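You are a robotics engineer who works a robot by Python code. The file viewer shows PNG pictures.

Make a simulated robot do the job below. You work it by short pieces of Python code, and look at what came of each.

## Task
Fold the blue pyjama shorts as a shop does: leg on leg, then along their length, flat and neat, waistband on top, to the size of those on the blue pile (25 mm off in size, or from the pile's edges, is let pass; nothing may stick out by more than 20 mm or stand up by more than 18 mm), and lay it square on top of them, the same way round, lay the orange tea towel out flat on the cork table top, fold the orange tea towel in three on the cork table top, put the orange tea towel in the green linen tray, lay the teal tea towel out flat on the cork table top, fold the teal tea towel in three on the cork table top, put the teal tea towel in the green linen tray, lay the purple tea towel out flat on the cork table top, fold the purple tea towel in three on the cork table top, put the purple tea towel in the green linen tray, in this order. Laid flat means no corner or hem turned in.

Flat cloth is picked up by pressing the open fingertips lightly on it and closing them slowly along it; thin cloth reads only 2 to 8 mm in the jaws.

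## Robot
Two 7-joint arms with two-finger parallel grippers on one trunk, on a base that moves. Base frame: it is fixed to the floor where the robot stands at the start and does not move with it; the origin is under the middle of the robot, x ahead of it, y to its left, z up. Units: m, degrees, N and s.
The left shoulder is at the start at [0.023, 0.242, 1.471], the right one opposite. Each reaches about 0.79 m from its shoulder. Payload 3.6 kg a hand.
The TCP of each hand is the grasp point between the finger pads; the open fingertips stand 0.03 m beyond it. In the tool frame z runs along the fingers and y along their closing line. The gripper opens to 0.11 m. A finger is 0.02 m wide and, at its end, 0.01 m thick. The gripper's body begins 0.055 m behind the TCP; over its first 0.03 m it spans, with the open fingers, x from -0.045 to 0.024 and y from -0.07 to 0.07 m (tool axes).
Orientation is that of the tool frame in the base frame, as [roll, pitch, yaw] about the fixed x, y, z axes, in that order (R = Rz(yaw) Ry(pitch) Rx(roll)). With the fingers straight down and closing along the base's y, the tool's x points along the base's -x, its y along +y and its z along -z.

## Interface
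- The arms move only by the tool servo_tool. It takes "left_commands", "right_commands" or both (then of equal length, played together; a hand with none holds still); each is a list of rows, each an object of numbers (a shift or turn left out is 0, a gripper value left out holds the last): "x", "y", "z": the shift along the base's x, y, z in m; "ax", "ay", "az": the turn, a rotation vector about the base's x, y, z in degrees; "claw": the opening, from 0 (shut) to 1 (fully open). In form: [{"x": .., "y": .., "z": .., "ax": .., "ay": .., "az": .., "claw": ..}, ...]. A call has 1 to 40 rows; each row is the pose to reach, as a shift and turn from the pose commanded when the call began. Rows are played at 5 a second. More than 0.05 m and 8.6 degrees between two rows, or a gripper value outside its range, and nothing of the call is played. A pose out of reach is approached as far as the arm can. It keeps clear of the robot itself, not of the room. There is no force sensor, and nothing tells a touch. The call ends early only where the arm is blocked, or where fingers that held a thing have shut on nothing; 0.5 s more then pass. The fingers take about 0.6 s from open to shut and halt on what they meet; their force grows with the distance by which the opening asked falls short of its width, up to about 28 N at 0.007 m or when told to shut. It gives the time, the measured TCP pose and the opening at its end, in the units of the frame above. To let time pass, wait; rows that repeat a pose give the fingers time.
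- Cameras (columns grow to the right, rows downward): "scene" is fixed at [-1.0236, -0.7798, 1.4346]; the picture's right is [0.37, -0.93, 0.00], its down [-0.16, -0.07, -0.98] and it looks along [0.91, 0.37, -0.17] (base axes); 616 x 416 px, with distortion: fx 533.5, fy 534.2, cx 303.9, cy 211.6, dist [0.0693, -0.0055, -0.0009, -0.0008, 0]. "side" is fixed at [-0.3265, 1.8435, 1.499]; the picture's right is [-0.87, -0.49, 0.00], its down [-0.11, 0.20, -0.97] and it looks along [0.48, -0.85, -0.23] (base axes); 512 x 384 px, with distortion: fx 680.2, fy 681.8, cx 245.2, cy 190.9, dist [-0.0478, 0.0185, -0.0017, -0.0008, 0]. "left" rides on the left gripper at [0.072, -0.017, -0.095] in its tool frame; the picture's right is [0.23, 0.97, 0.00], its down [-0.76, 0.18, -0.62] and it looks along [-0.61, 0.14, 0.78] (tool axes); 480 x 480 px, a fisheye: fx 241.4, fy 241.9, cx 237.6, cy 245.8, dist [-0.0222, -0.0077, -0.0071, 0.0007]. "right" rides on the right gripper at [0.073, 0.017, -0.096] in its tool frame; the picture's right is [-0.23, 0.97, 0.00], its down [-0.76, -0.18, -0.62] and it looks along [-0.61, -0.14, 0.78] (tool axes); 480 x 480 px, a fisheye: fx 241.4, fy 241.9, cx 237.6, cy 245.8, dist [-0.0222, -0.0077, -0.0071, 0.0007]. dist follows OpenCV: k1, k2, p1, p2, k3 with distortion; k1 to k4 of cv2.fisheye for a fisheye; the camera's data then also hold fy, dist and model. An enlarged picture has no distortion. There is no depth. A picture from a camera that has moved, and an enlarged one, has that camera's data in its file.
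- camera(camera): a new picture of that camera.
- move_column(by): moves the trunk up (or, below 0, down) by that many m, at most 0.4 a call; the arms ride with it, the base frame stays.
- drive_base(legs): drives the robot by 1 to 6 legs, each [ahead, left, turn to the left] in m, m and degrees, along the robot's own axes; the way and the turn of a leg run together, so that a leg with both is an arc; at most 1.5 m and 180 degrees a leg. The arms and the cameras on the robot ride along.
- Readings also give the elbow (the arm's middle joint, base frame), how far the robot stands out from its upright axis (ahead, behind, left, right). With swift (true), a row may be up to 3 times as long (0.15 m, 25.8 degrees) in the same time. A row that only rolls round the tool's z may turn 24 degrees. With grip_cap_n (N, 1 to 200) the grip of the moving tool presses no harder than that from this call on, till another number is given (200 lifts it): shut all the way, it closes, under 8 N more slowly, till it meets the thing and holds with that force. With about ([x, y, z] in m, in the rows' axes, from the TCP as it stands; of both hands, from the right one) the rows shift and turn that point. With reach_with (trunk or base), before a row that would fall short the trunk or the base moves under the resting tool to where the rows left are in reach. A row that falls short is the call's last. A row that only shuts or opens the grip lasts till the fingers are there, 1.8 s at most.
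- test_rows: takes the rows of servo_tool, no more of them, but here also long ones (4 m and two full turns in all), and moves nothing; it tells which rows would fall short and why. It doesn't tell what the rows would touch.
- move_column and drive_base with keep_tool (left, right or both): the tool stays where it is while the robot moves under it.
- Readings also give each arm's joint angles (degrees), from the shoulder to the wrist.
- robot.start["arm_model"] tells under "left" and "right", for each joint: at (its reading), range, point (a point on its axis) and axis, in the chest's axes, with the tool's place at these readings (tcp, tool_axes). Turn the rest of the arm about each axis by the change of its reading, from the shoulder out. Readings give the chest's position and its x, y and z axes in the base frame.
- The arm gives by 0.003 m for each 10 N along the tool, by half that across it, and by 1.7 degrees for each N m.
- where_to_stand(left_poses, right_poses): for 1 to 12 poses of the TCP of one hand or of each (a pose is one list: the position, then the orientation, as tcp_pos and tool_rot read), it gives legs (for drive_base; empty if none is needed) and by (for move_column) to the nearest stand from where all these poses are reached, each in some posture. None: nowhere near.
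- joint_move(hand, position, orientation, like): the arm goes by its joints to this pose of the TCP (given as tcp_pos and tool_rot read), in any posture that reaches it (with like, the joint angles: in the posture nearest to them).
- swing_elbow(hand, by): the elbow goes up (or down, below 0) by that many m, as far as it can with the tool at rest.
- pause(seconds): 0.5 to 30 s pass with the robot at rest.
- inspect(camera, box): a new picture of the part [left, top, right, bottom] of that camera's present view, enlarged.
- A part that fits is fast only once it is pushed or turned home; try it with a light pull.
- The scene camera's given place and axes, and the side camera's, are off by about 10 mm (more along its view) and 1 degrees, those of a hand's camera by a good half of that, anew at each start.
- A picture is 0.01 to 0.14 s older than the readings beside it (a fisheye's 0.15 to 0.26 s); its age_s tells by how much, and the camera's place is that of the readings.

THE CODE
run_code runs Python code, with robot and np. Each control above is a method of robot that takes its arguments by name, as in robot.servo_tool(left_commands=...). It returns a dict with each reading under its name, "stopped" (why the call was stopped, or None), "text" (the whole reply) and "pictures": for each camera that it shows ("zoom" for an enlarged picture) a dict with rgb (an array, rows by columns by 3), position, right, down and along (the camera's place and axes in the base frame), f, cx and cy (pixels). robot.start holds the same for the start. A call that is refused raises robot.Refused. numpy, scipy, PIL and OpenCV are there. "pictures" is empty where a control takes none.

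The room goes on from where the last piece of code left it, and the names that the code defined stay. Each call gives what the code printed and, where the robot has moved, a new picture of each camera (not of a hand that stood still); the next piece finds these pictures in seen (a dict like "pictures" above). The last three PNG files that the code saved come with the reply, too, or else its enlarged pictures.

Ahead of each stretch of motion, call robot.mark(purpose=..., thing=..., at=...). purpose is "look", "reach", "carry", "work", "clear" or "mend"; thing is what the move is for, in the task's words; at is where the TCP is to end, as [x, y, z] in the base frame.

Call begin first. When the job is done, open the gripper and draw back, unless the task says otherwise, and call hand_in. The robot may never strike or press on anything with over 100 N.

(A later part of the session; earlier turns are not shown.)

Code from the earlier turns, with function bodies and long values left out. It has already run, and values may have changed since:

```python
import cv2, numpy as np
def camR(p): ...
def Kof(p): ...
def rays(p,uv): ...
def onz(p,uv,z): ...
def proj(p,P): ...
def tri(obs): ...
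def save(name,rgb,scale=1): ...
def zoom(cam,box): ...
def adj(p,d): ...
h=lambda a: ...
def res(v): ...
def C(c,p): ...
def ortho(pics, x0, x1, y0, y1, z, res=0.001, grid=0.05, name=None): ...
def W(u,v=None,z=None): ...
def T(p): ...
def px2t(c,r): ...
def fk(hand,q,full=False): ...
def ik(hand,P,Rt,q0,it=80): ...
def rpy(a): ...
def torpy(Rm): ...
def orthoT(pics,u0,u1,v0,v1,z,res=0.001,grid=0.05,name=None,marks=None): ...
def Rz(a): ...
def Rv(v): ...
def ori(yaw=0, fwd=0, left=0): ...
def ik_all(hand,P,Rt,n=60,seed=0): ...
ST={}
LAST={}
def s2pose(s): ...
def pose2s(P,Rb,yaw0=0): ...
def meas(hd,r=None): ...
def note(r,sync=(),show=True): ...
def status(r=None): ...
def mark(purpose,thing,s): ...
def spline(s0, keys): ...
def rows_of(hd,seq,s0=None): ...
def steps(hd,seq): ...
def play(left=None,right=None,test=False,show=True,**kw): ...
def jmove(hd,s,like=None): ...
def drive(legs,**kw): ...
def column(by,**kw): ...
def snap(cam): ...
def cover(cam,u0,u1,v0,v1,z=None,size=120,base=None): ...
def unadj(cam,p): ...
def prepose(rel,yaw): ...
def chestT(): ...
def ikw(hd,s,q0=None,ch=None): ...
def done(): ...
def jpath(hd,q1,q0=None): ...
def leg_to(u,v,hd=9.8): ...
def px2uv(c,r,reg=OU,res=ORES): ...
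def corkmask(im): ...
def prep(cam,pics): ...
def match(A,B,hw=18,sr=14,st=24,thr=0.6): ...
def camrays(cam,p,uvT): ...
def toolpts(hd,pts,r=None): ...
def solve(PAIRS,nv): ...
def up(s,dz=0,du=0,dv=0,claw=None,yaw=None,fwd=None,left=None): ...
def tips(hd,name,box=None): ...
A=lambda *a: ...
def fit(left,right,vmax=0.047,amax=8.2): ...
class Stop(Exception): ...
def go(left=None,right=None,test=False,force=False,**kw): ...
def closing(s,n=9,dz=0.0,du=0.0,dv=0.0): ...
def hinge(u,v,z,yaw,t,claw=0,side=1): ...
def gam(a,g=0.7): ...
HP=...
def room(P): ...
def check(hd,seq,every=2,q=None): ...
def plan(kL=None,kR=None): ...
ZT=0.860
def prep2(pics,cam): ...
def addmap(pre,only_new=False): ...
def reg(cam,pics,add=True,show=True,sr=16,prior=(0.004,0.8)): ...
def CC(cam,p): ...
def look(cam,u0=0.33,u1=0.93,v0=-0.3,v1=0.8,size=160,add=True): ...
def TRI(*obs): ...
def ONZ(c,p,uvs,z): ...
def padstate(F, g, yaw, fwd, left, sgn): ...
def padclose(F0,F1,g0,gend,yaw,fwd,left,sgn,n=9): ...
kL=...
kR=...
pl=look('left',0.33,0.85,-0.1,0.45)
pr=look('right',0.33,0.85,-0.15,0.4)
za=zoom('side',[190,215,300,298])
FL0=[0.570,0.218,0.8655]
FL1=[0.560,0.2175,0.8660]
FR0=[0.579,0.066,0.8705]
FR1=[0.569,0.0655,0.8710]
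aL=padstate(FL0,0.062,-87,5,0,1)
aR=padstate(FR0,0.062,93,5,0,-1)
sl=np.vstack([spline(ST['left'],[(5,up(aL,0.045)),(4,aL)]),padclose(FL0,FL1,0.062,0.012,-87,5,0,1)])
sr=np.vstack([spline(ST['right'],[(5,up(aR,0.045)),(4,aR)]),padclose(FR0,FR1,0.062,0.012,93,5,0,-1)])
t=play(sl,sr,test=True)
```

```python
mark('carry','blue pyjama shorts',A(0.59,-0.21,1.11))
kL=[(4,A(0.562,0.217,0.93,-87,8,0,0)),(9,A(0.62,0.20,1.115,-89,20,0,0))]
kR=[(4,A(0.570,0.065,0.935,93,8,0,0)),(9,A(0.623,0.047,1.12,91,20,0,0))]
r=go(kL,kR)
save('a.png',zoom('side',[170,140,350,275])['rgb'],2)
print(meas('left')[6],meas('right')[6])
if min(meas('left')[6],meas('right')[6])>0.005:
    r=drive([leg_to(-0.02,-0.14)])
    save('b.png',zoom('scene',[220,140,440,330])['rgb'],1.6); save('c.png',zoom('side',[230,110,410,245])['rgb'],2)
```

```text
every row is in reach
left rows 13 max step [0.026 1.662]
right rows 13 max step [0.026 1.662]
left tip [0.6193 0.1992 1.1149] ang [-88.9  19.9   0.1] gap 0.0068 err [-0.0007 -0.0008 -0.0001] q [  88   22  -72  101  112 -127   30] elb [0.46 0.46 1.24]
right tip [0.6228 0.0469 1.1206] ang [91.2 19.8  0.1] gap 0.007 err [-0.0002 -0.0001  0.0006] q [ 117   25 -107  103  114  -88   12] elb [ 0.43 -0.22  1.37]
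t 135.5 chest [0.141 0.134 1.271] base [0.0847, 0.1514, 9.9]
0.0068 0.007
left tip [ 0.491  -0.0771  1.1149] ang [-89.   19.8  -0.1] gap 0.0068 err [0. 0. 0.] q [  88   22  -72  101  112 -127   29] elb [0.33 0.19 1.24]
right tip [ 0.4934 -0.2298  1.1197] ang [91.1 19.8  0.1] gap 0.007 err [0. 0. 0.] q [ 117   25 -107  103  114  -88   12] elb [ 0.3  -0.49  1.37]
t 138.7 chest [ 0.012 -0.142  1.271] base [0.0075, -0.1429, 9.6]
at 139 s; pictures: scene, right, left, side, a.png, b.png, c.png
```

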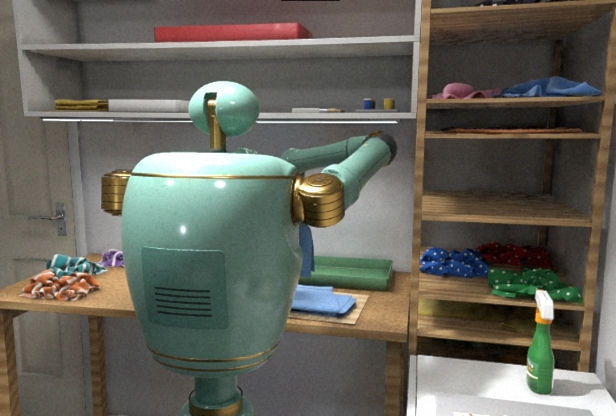

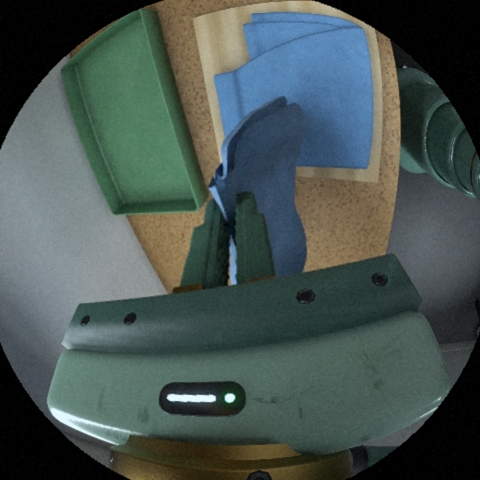

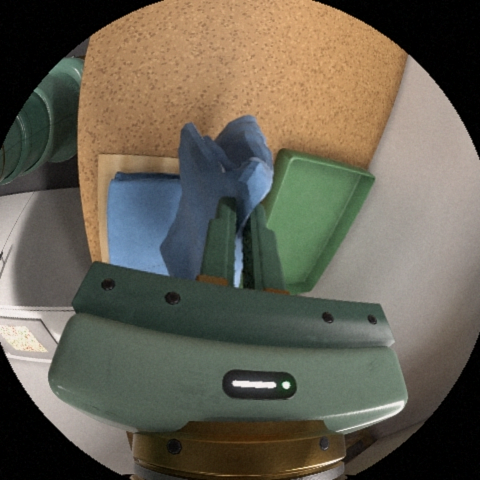

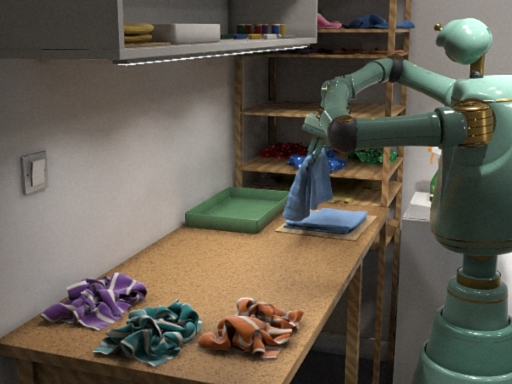

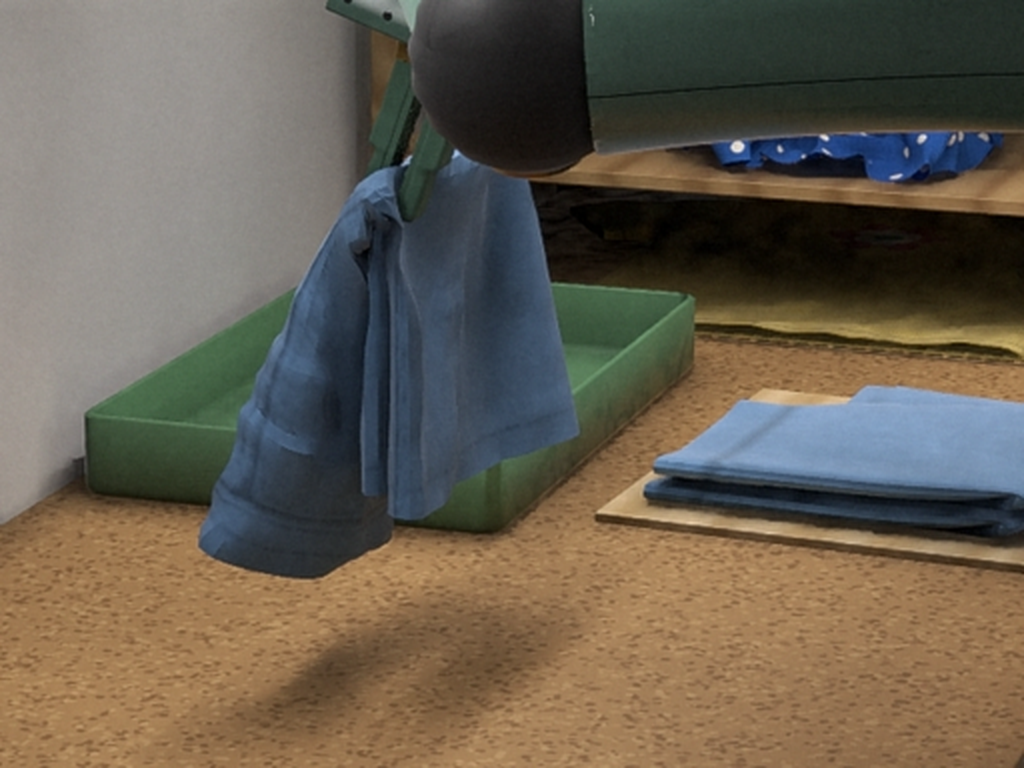

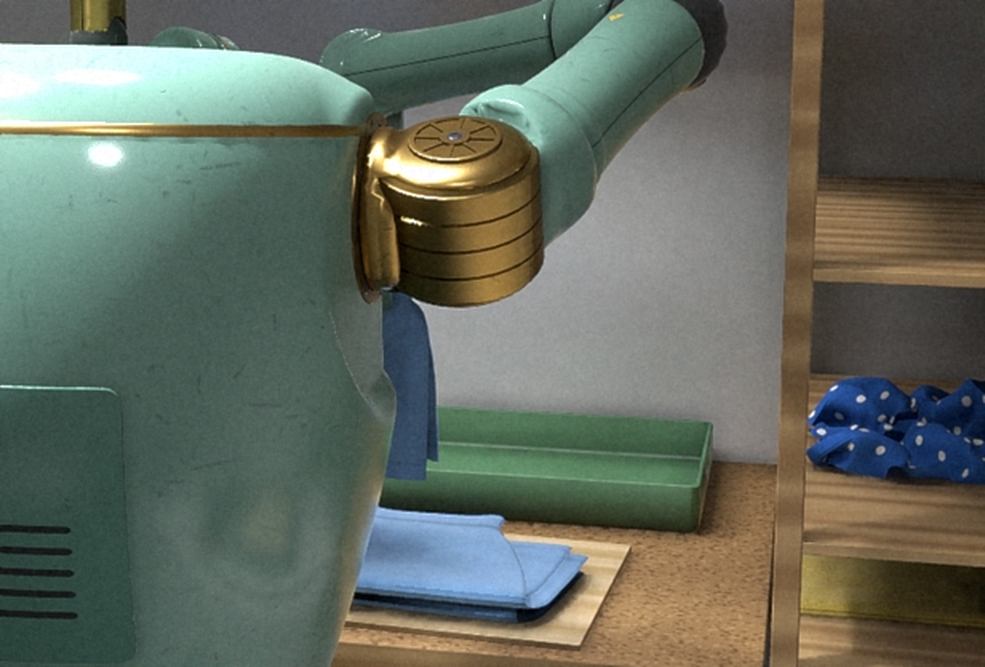

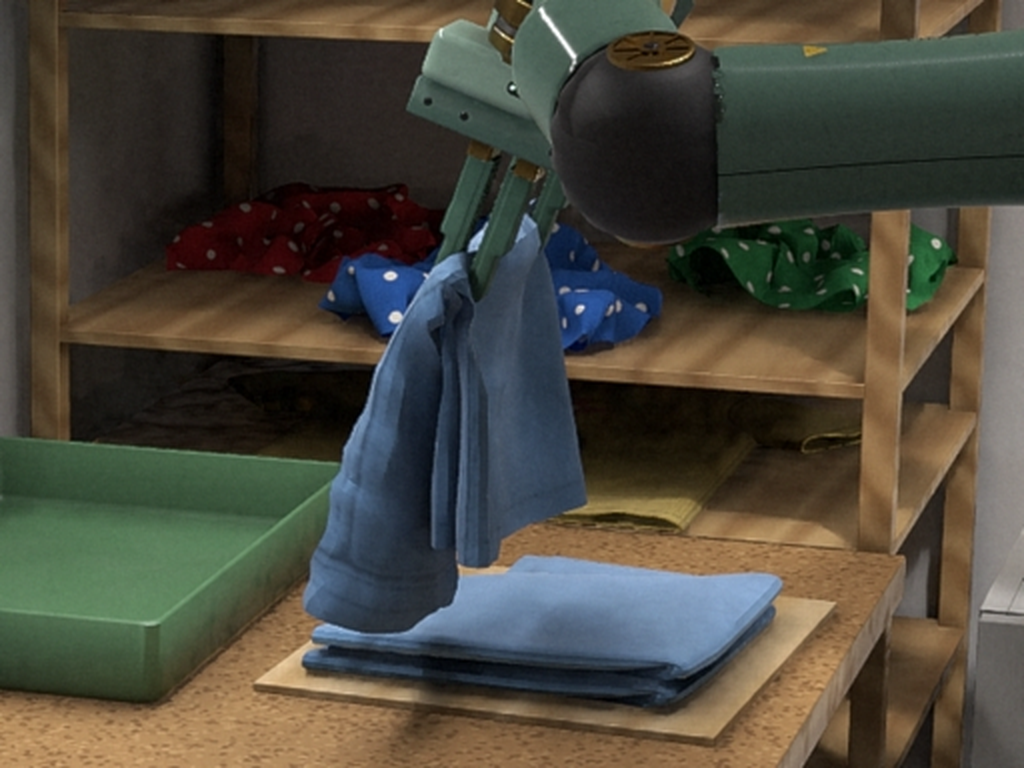

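```python
def pairP(u,hh,t,vL=-0.206,dv=0.0):
    ang=-3.0; d=W(0,0,0)
    L=A(u+0.004,vL+dv,0.892+hh,-90+ang,t,0,0); Rr=A(u+0.004-0.008,vL+dv-0.1522,0.897+hh,90+ang,t,0,0); return L,Rr
pts=[(8,pairP(0.60,0.205,27,dv=-0.008)),(3,pairP(0.598,0.165,28,dv=-0.008)),(4,pairP(0.565,0.137,30,dv=-0.007)),(5,pairP(0.50,0.088,35,dv=-0.004)),(5,pairP(0.45,0.042,38,dv=-0.001))]
kL=[(n,p[0]) for n,p in pts]; kR=[(n,p[1]) for n,p in pts]
r=plan(kL,kR)
mark('carry','blue pyjama shorts',kL[-1][1])
r=go(kL,kR)
save('a.png',zoom('side',[260,160,400,265])['rgb'],2)
pl=look('left',0.33,0.7,-0.45,0.1); pr=look('right',0.33,0.7,-0.58,-0.1)
save('b.png',gam(zoom('left',[130,70,410,330])['rgb'],.85),2); save('c.png',gam(zoom('right',[60,50,340,330])['rgb'],.85),2)
```

```text
left ik err 0.0002 {}
right ik err 0.0 {'arm-shelf': (-0.011, 10)}
left rows 25 max step [0.029 1.259]
right rows 25 max step [0.028 1.264]
every row is in reach
every row is in reach
left rows 25 max step [0.029 1.259]
right rows 25 max step [0.028 1.264]
STOPPED: stopped in row 6 (right hand): the arm was blocked; the commanded pose is now the measured one
left tip [ 0.5533 -0.1554  1.1104] ang [-91.4  22.5   0.2] gap 0.0068 err [0. 0. 0.] q [  87    4  -70   76   98 -121   15] elb [0.34 0.09 1.24]
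right tip [ 0.5507 -0.3068  1.116 ] ang [88.8 23.2 -0.2] gap 0.007 err [0. 0. 0.] q [ 113   34 -106   97  108  -85    0] elb [ 0.29 -0.54  1.35]
t 143.1 chest [ 0.011 -0.143  1.27 ] base [0.0075, -0.143, 9.6]
clock: 143.1
left_tcp_pos: [0.5604, -0.061, 1.1381]
left_tool_rot: [157.5, -0.7, 98.5]
left_finger_gap: 0.0068
left_joint angles: [87.0, 4.1, -69.9, 76.3, 97.7, -121.2, 14.6]
left_elbow: [0.3221, 0.15, 1.2368]
right_tcp_pos: [0.5832, -0.2105, 1.1436]
right_tool_rot: [-156.8, 0.3, -81.3]
right_finger_gap: 0.007
right_joint angles: [113.2, 34.3, -106.3, 96.6, 108.2, -85.1, -0.3]
right_elbow: [0.3791, -0.4799, 1.3481]
left joints allow a turn about the tool's z of: [180.0, -160.0]
right joints allow a turn about the tool's z of: [190.0, -180.0]
trunk travel left (down, up): [-0.384, 0.379]
robot x, y, heading: [0.0075, -0.143, 9.6]
stands out: [0.59, 0.32, 0.31, 0.46]
chest position: [0.0355, -0.1387, 1.2704]
chest axes: [[0.9823, 0.1677, -0.0833], [-0.1683, 0.9857, -0.0002], [0.0821, 0.0142, 0.9965]]
stopped in row 6 (right hand): the arm was blocked; the commanded pose is now the measured one
left reg n 201 med 0.12 mm; rot [-0.42  0.29 -0.18] true-told tip mm [-1.8 -1.6  4.2]
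right reg n 31 med 0.09 mm; rot [0.31 0.18 0.37] true-told tip mm [-0.9  0.9 -3.7]
at 146 s; pictures: scene, right, left, side, a.png, b.png, c.png
```

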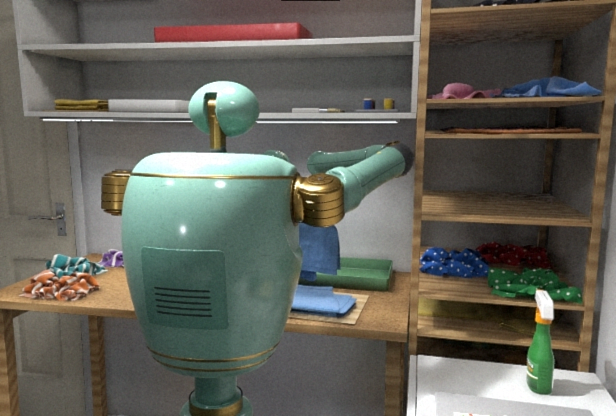

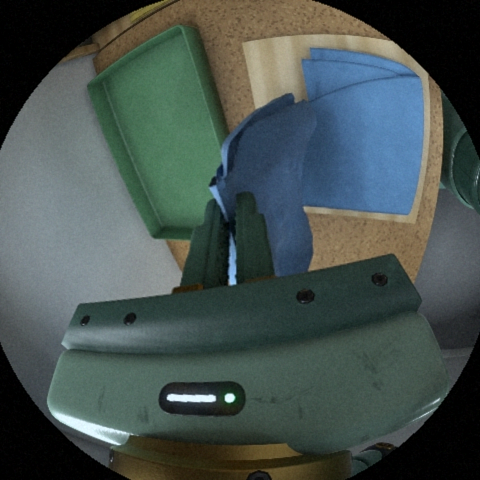

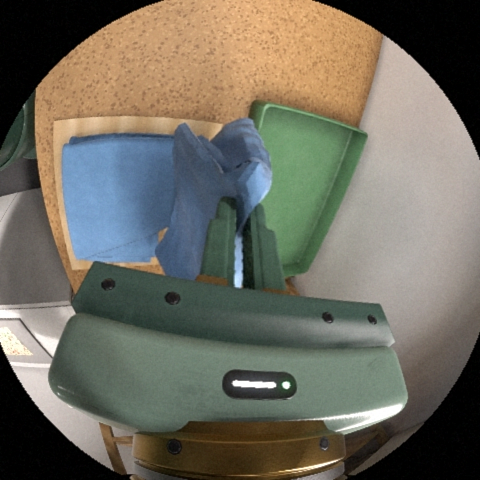

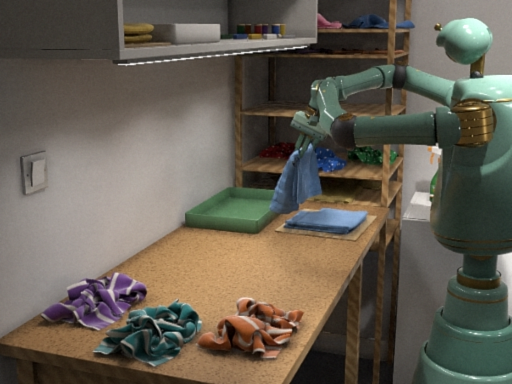

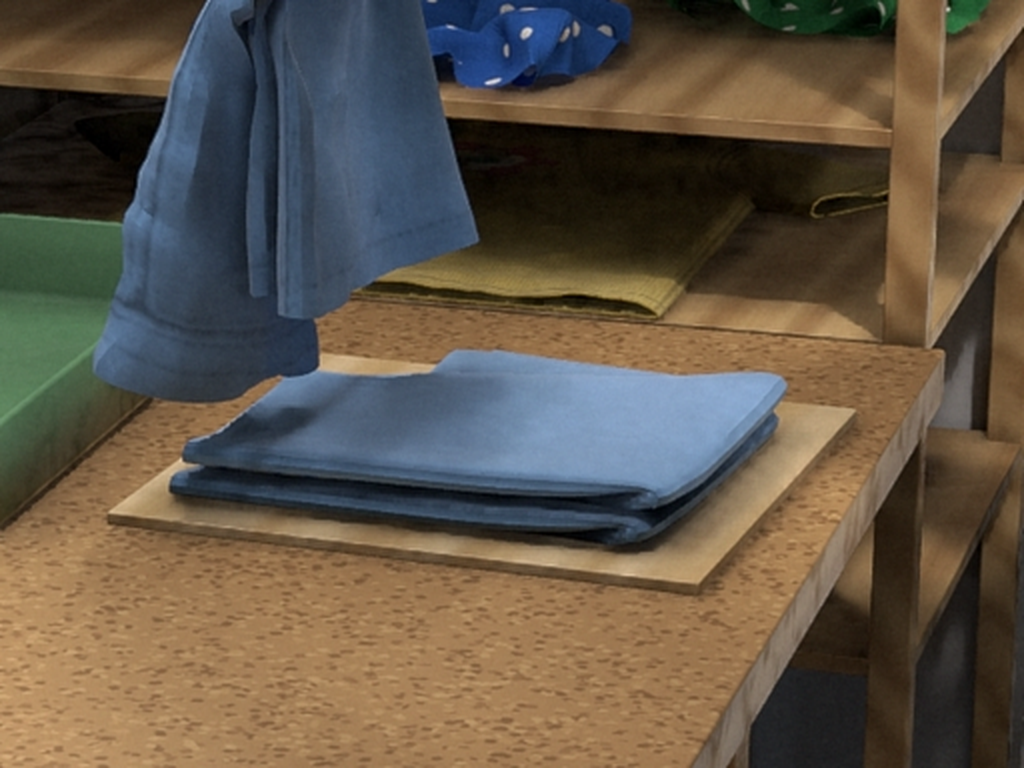

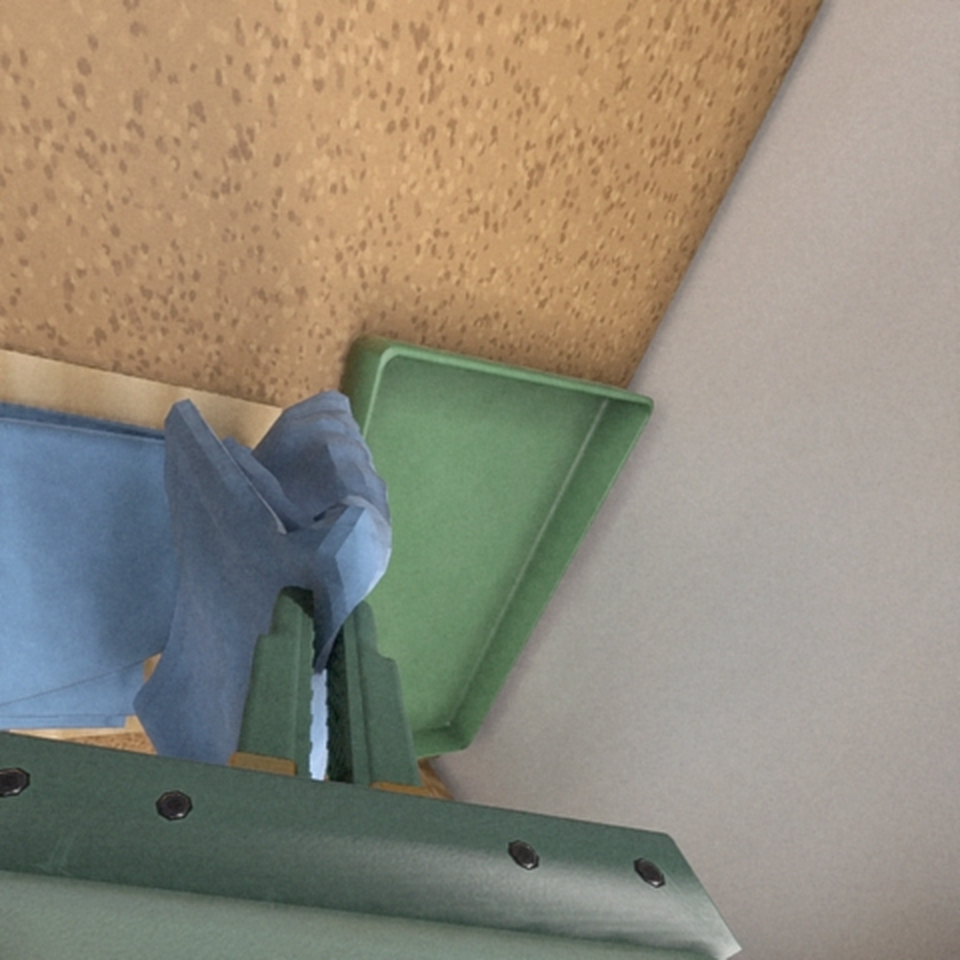

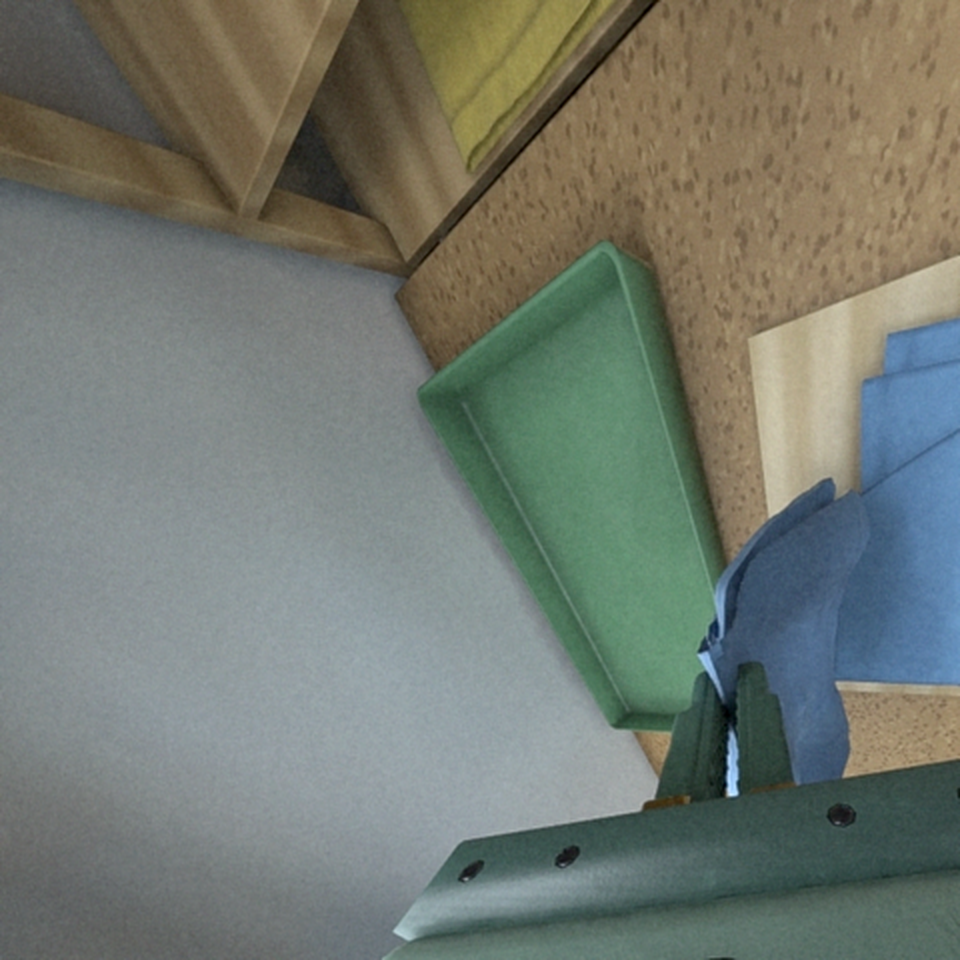

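```python
def check(hd,seq,every=2,q=None,show=True):
    q=LAST[hd+'_joint angles'] if q is None else q; c,Rc=chestT(); best={}; emax=0; els=[]
    for i,s in list(enumerate(seq))[::every]+[(len(seq)-1,seq[-1])]:
        P,Rb=s2pose(s); q,e,pts=ik(hd,Rc.T@(P-c),Rc.T@Rb,q,60); emax=max(emax,e); pts=T(c+pts@Rc.T); els.append(pts[3])
        hp=T(P+HP@Rb.T); arm=np.array([pts[3]+(pts[5]-pts[3])*t for t in np.linspace(0,1,5)]+[pts[6]]+[(pts[1]+pts[3])/2])
        for nm,pp,rad in(('hand',hp,0),('arm',arm,0.06)):
            for k,d in room(pp).items():
                m=d.min()-rad
                if m<best.get(nm+'-'+k,(9,))[0]: best[nm+'-'+k]=(round(float(m),3),i)
        m=hp[:12,2].min()-ZT
        if m<best.get('body-table',(9,))[0]: best['body-table']=(round(float(m),3),i)
        m=arm[:,2].min()-0.06-ZT
        if m<best.get('arm-table',(9,))[0]: best['arm-table']=(round(float(m),3),i)
    near={k:v for k,v in best.items() if v[0]<0.05}
    if show and (near or emax>0.002): print(hd,'ik err',round(emax,4),near)
    check.q=q; check.els=np.array(els)
    return min(v[0] for v in best.values())
_play=play
def safe(left=None,right=None,margin=0.02,force=False,**kw):
    ok=True
    for hd,s in(('left',left),('right',right)):
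        if s is not None and check(hd,s)<margin: ok=False
    t=_play(left,right,test=True,show=False)
    if not force and (not ok or 'every row' not in t['text']): raise Stop('not played')
    r=_play(left,right,**kw)
    if r['stopped']: raise Stop(r['stopped'])
    return r
def go(left=None,right=None,test=False,**kw):
    l,r=fit(left,right)
    if test:
        for hd,s in(('left',l),('right',r)):
            if s is not None: check(hd,s)
        return _play(l,r,test=True)
    return safe(l,r,**kw)
def swung(hd,dz):
    # posture after swinging the elbow by dz (null-space walk)
    q=np.array(LAST[hd+'_joint angles'],float); P,Rt,pts,axs=fk(hd,q,True); z0=pts[3][2]
    for it in range(400):
        p,Rc,pts,axs=fk(hd,q,True); J=np.r_[np.cross(axs,p-pts).T,axs.T]; n=np.linalg.svd(J)[2][-1]
        g=(fk(hd,q+n*0.5,True)[2][3][2]-pts[3][2]); rem=z0+dz-pts[3][2]
        if abs(rem)<0.002: break
        q=ik(hd,P,Rt,q+np.sign(g*rem)*n*1.0,5)[0]
    return q
l,rr=fit(kL,kR)
for dz in(-0.22,-0.18,-0.14,0.06,0.1):
    q=swung('right',dz); print(dz,np.round(q),check('right',rr,q=q),np.round(check.q),np.round(check.els[[0,4,6,9,-1]],2).tolist())
```

```text
-0.22 [  63.   15.  -31.   97.  105. -163.   21.] 0.066 [  12.   24.  -22.  127.   43. -108.  -22.] [[0.3, -0.45, 1.12], [0.29, -0.43, 1.1], [0.26, -0.45, 1.06], [0.18, -0.47, 1.01], [0.09, -0.5, 0.99]]
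right ik err 0.0 {'arm-shelf': (0.032, 6)}
-0.18 [  70.   24.  -45.   97.  102. -141.   13.] 0.032 [  23.   40.  -38.  127.   47. -102.   -5.] [[0.3, -0.5, 1.16], [0.29, -0.5, 1.14], [0.27, -0.51, 1.11], [0.2, -0.55, 1.06], [0.13, -0.57, 1.04]]
right ik err 0.0 {'arm-shelf': (0.0, 6)}
-0.14 [  79.   30.  -59.   97.  102. -126.    9.] 0.0 [ 38.  50. -58. 127.  49. -96.   7.] [[0.3, -0.52, 1.21], [0.29, -0.54, 1.18], [0.27, -0.55, 1.15], [0.21, -0.59, 1.12], [0.16, -0.61, 1.09]]
right ik err 0.0001 {'arm-shelf': (-0.01, 24)}
0.06 [ 127.   28. -127.   97.  114.  -67.   -6.] -0.01 [ 105.   44. -137.  127.   45.  -71.   45.] [[0.28, -0.52, 1.4], [0.28, -0.54, 1.38], [0.28, -0.55, 1.36], [0.27, -0.57, 1.34], [0.27, -0.58, 1.29]]
right ik err 0.0002 {'arm-shelf': (-0.015, 24)}
0.1 [ 136.   21. -141.   97.  121.  -53.  -14.] -0.015 [ 111.   38. -145.  127.   42.  -68.   51.] [[0.27, -0.48, 1.45], [0.28, -0.51, 1.42], [0.28, -0.51, 1.4], [0.28, -0.55, 1.37], [0.28, -0.56, 1.32]]
at 146 s; pictures: none, as the robot has not moved
```

```python
c,Rc=chestT()
for dz in(0,-0.03,-0.06,-0.09,-0.12,-0.16,-0.2):
    q=swung('right',dz); el=T(c+Rc@fk('right',q,True)[2][3]); print(dz,el,room(el)['shelf'])
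# the post
zq=zoom('side',[360,60,420,105]); zq2=zoom('scene',[380,130,450,177])
save('a.png',zq['rgb'],1.5); save('b.png',zq2['rgb'],1.5)
```

```text
0 [ 0.2923 -0.5372  1.348 ] [0.0596]
-0.03 [ 0.2964 -0.5421  1.3191] [0.0534]
-0.06 [ 0.3001 -0.5426  1.2881] [0.0514]
-0.09 [ 0.303  -0.5384  1.2571] [0.0544]
-0.12 [ 0.3047 -0.53    1.2283] [0.0619]
-0.16 [ 0.3057 -0.5096  1.1875] [0.0816]
-0.2 [ 0.3043 -0.4757  1.1474] [0.1154]
at 147 s; pictures: a.png, b.png
```

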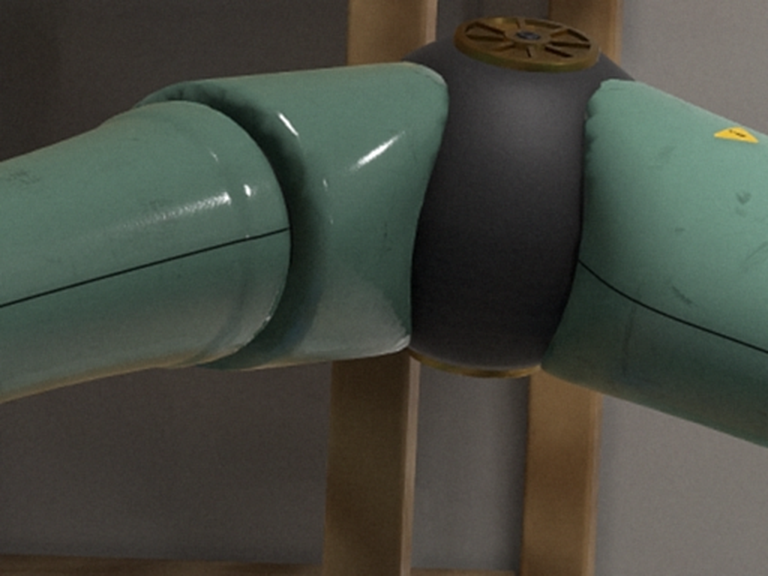

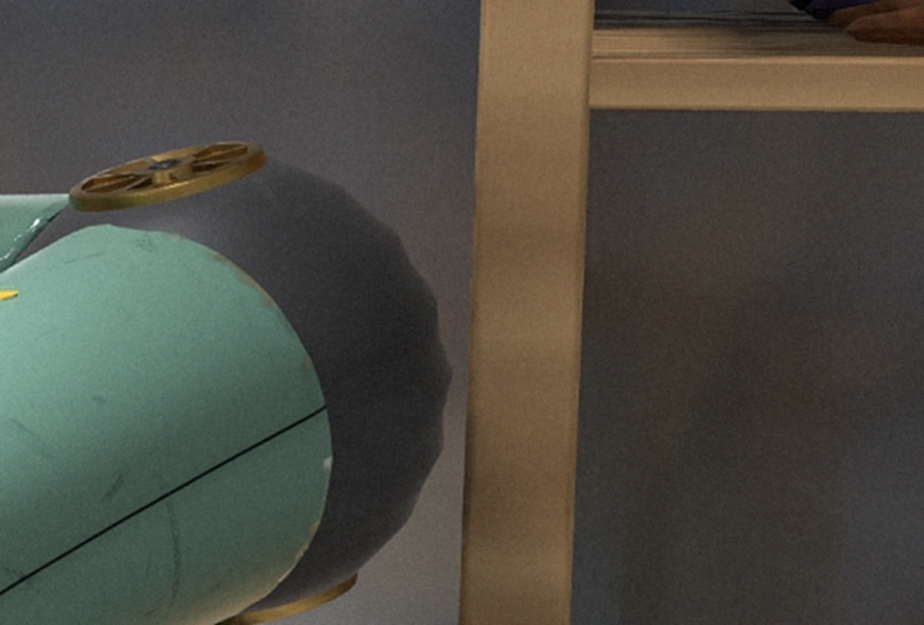

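```python
mark('mend','blue pyjama shorts',A(0.585,-0.265,1.12))
L=A(0.592,-0.115,1.115,-92,24,0,0); Rr=A(0.587,-0.267,1.12,88,24,0,0)
l,rr=fit([(4,L)],[(4,Rr)]); check('right',rr); print(check.els)
r=_play(l,rr)
c,Rc=chestT(); cl=[]
for dz in(0,-0.03,-0.06,-0.09,-0.12,-0.16,-0.2):
    q=swung('right',dz); el=T(c+Rc@fk('right',q,True)[2][3]); cl.append(room(el)['shelf'][0]); print(dz,el,cl[-1],np.round(q))
if min(cl)>0.075:
    r=robot.swing_elbow(hand='right',by=-0.19); note(r)
    l,rr=fit(kL,kR); print(check('right',rr),check('left',l))
```

```text
right ik err 0.0002 {'arm-shelf': (0.006, 0)}
[[ 0.2977 -0.5279  1.3472]
 [ 0.3118 -0.4993  1.3453]
 [ 0.3153 -0.4908  1.3445]]
left rows 4 max step [0.017 0.496]
right rows 4 max step [0.017 0.373]
left tip [ 0.5917 -0.1146  1.1147] ang [-92.  24.  -0.] gap 0.0068 err [-0.0003  0.0004 -0.0003] q [  86    8  -67   72   93 -117    4] elb [0.34 0.11 1.24]
right tip [ 0.5872 -0.2672  1.1196] ang [88.2 24.1  0.1] gap 0.007 err [ 0.0002 -0.0002 -0.0004] q [ 111   25 -105   84  109  -85   -2] elb [ 0.31 -0.49  1.34]
t 148.8 chest [ 0.011 -0.144  1.27 ] base [0.0075, -0.143, 9.6]
0 [ 0.3156 -0.4917  1.3435] 0.09837279994622047 [ 111.   25. -105.   84.  109.  -85.   -2.]
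-0.03 [ 0.3201 -0.4963  1.3131] 0.0937355420102921 [104.  26. -94.  84. 105. -93.  -0.]
-0.06 [ 0.3232 -0.4959  1.2842] 0.09411270241206637 [  97.   26.  -84.   84.  103. -102.    2.]
-0.09 [ 0.3252 -0.4903  1.2533] 0.0997344951855677 [  90.   25.  -73.   84.  100. -111.    3.]
-0.12 [ 0.3258 -0.4791  1.223 ] 0.11085231595840539 [  83.   22.  -63.   84.   97. -120.    5.]
-0.16 [ 0.3239 -0.4544  1.1838] 0.13560536013927965 [  75.   17.  -49.   84.   93. -133.    6.]
-0.2 [ 0.3168 -0.4087  1.144 ] 0.18136711589192847 [  67.    7.  -32.   84.   87. -148.    6.]
left tip [ 0.5918 -0.1146  1.1148] ang [-92.   24.    0.1] gap 0.0068 err [-0.0002  0.0004 -0.0002] q [  86    8  -67   72   93 -117    4] elb [0.34 0.11 1.24]
right tip [ 0.5873 -0.2674  1.1192] ang [88.1 24.   0. ] gap 0.0068 err [ 0.0003 -0.0004 -0.0008] q [  69   11  -38   84   89 -143    6] elb [ 0.32 -0.43  1.16]
t 150.8 chest [ 0.012 -0.143  1.271] base [0.0075, -0.143, 9.6]
right ik err 0.0002 {'arm-shelf': (0.047, 8)}
0.047 0.095
at 151 s; pictures: scene, right, left, side
```

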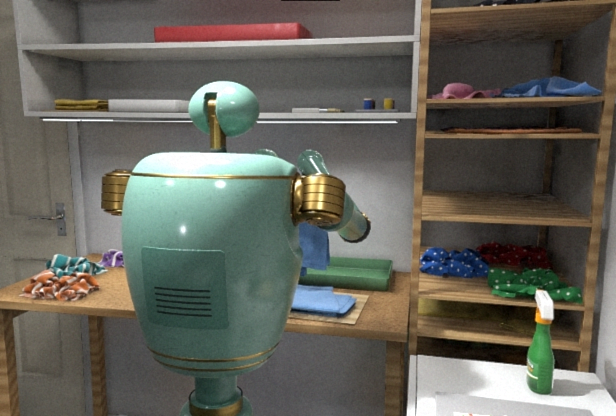

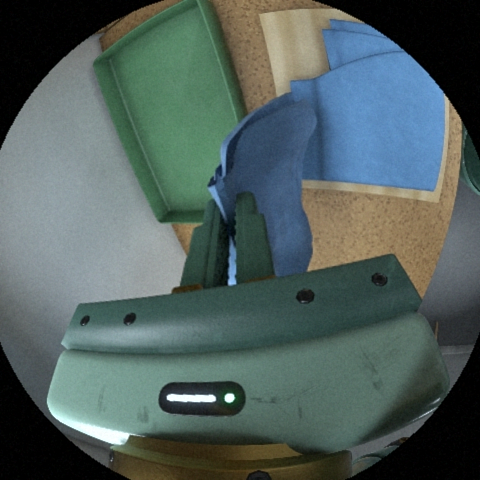

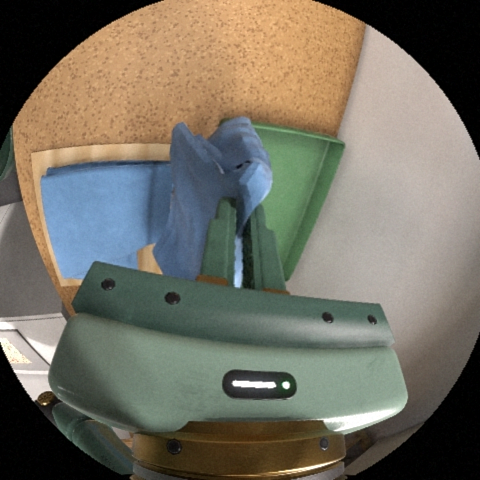

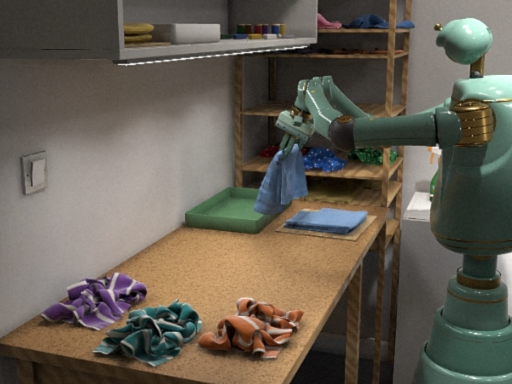

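```python
p=pairP(0.592,0.208,27,dv=-0.006)
mark('carry','blue pyjama shorts',p[0])
r=go([(6,p[0])],[(6,p[1])])
pts=[(3,pairP(0.590,0.168,28,dv=-0.006)),(4,pairP(0.562,0.139,30,dv=-0.006)),(5,pairP(0.50,0.088,35,dv=-0.004)),(5,pairP(0.45,0.042,38,dv=-0.001))]
kL=[(n,p[0]) for n,p in pts]; kR=[(n,p[1]) for n,p in pts]
l,rr=fit(kL,kR); print(check('right',rr),check('left',l))
save('a.png',zoom('side',[245,135,400,251])['rgb'],2)
```

```text
right ik err 0.0001 {'arm-shelf': (0.044, 5)}
every row is in reach
left rows 6 max step [0.021 0.676]
right rows 6 max step [0.021 0.676]
left tip [ 0.5956 -0.2122  1.1   ] ang [-93.2  27.    0.2] gap 0.0068 err [-0.0004 -0.0002 -0.    ] q [  87   -9  -70   55   83 -108    0] elb [0.33 0.02 1.24]
right tip [ 0.5875 -0.3646  1.1046] ang [87.3 27.   0.1] gap 0.0068 err [-0.0005 -0.0004 -0.0004] q [  62   23  -30   92   86 -136   -6] elb [ 0.29 -0.49  1.13]
t 152.6 chest [ 0.011 -0.143  1.271] base [0.0075, -0.143, 9.6]
right ik err 0.0002 {'arm-shelf': (0.045, 0)}
0.045 0.096
at 153 s; pictures: scene, right, left, side, a.png
```

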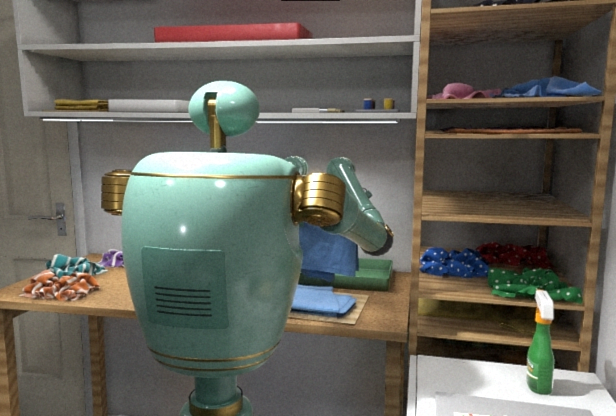

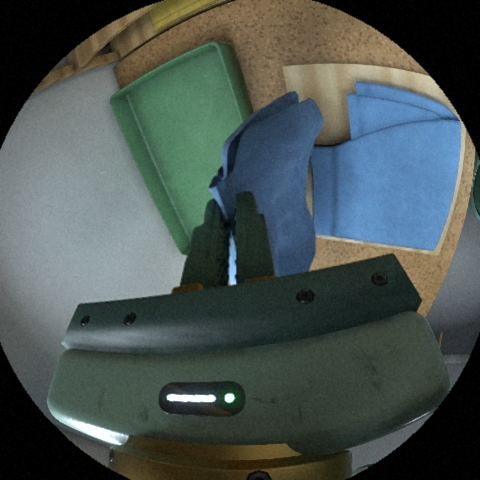

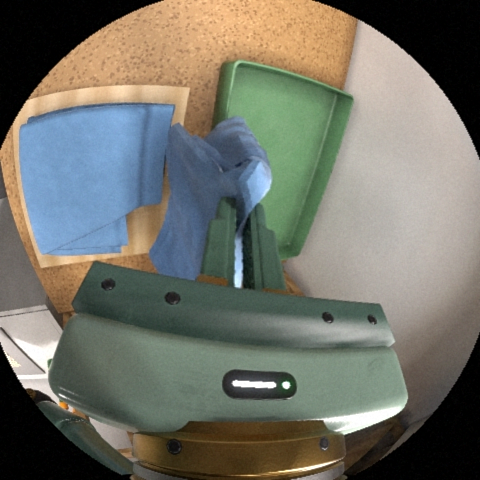

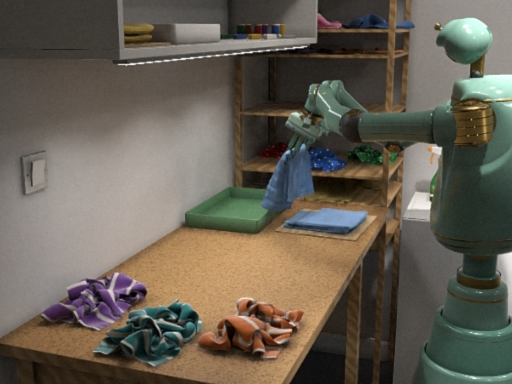

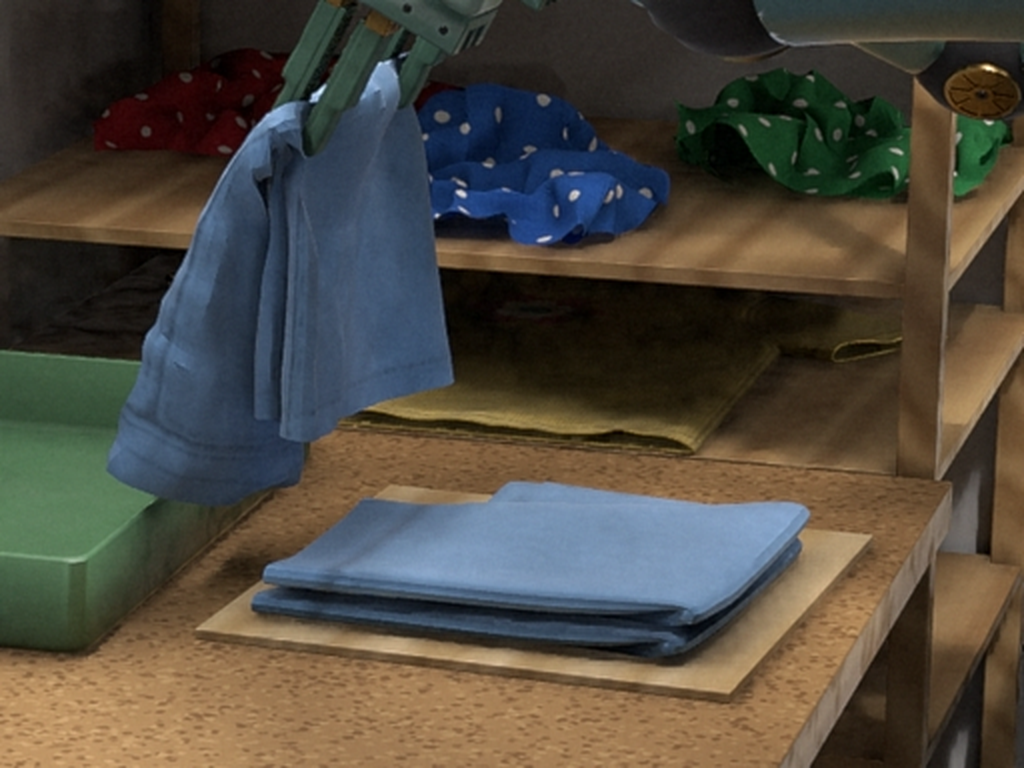

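```python
pts=[(3,pairP(0.573,0.172,28,dv=-0.006)),(4,pairP(0.548,0.137,30,dv=-0.006)),(5,pairP(0.495,0.088,35,dv=-0.004)),(5,pairP(0.445,0.040,38,dv=-0.001))]
kL=[(n,p[0]) for n,p in pts]; kR=[(n,p[1]) for n,p in pts]
mark('carry','blue pyjama shorts',kL[-1][1])
r=go(kL,kR)
save('a.png',zoom('side',[260,160,400,265])['rgb'],2)
pl=look('left',0.33,0.7,-0.45,0.1); pr=look('right',0.33,0.7,-0.58,-0.1)
a=orthoT(pl,0.30,0.72,-0.5,-0.08,ZT+0.038,0.0005,0.05,'b.png'); a=orthoT(pr,0.30,0.72,-0.5,-0.08,ZT+0.038,0.0005,0.05,'c.png')
```

```text
right ik err 0.0 {'arm-shelf': (0.043, 2)}
every row is in reach
left rows 17 max step [0.017 1.142]
right rows 17 max step [0.017 1.142]
left tip [ 0.4487 -0.2066  0.9324] ang [-93.1  38.   -0.1] gap 0.0068 err [-0.0003  0.0004  0.0004] q [  65    3  -91   96   60 -113   36] elb [0.3  0.08 1.12]
right tip [ 0.4406 -0.359   0.9368] ang [87.  37.9  0.1] gap 0.0068 err [-0.0004  0.0002 -0.0002] q [  19   37  -34  127   46 -104   -8] elb [ 0.12 -0.56  1.02]
t 156.6 chest [ 0.011 -0.143  1.271] base [0.0075, -0.143, 9.6]
left reg n 137 med 0.11 mm; rot [-0.22  0.39 -0.06] true-told tip mm [-3.  -2.   2.6]
right reg n 26 med 0.09 mm; rot [0.53 0.18 0.47] true-told tip mm [-1.8  1.8 -2.5]
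at 157 s; pictures: scene, right, left, side, a.png, b.png, c.png
```

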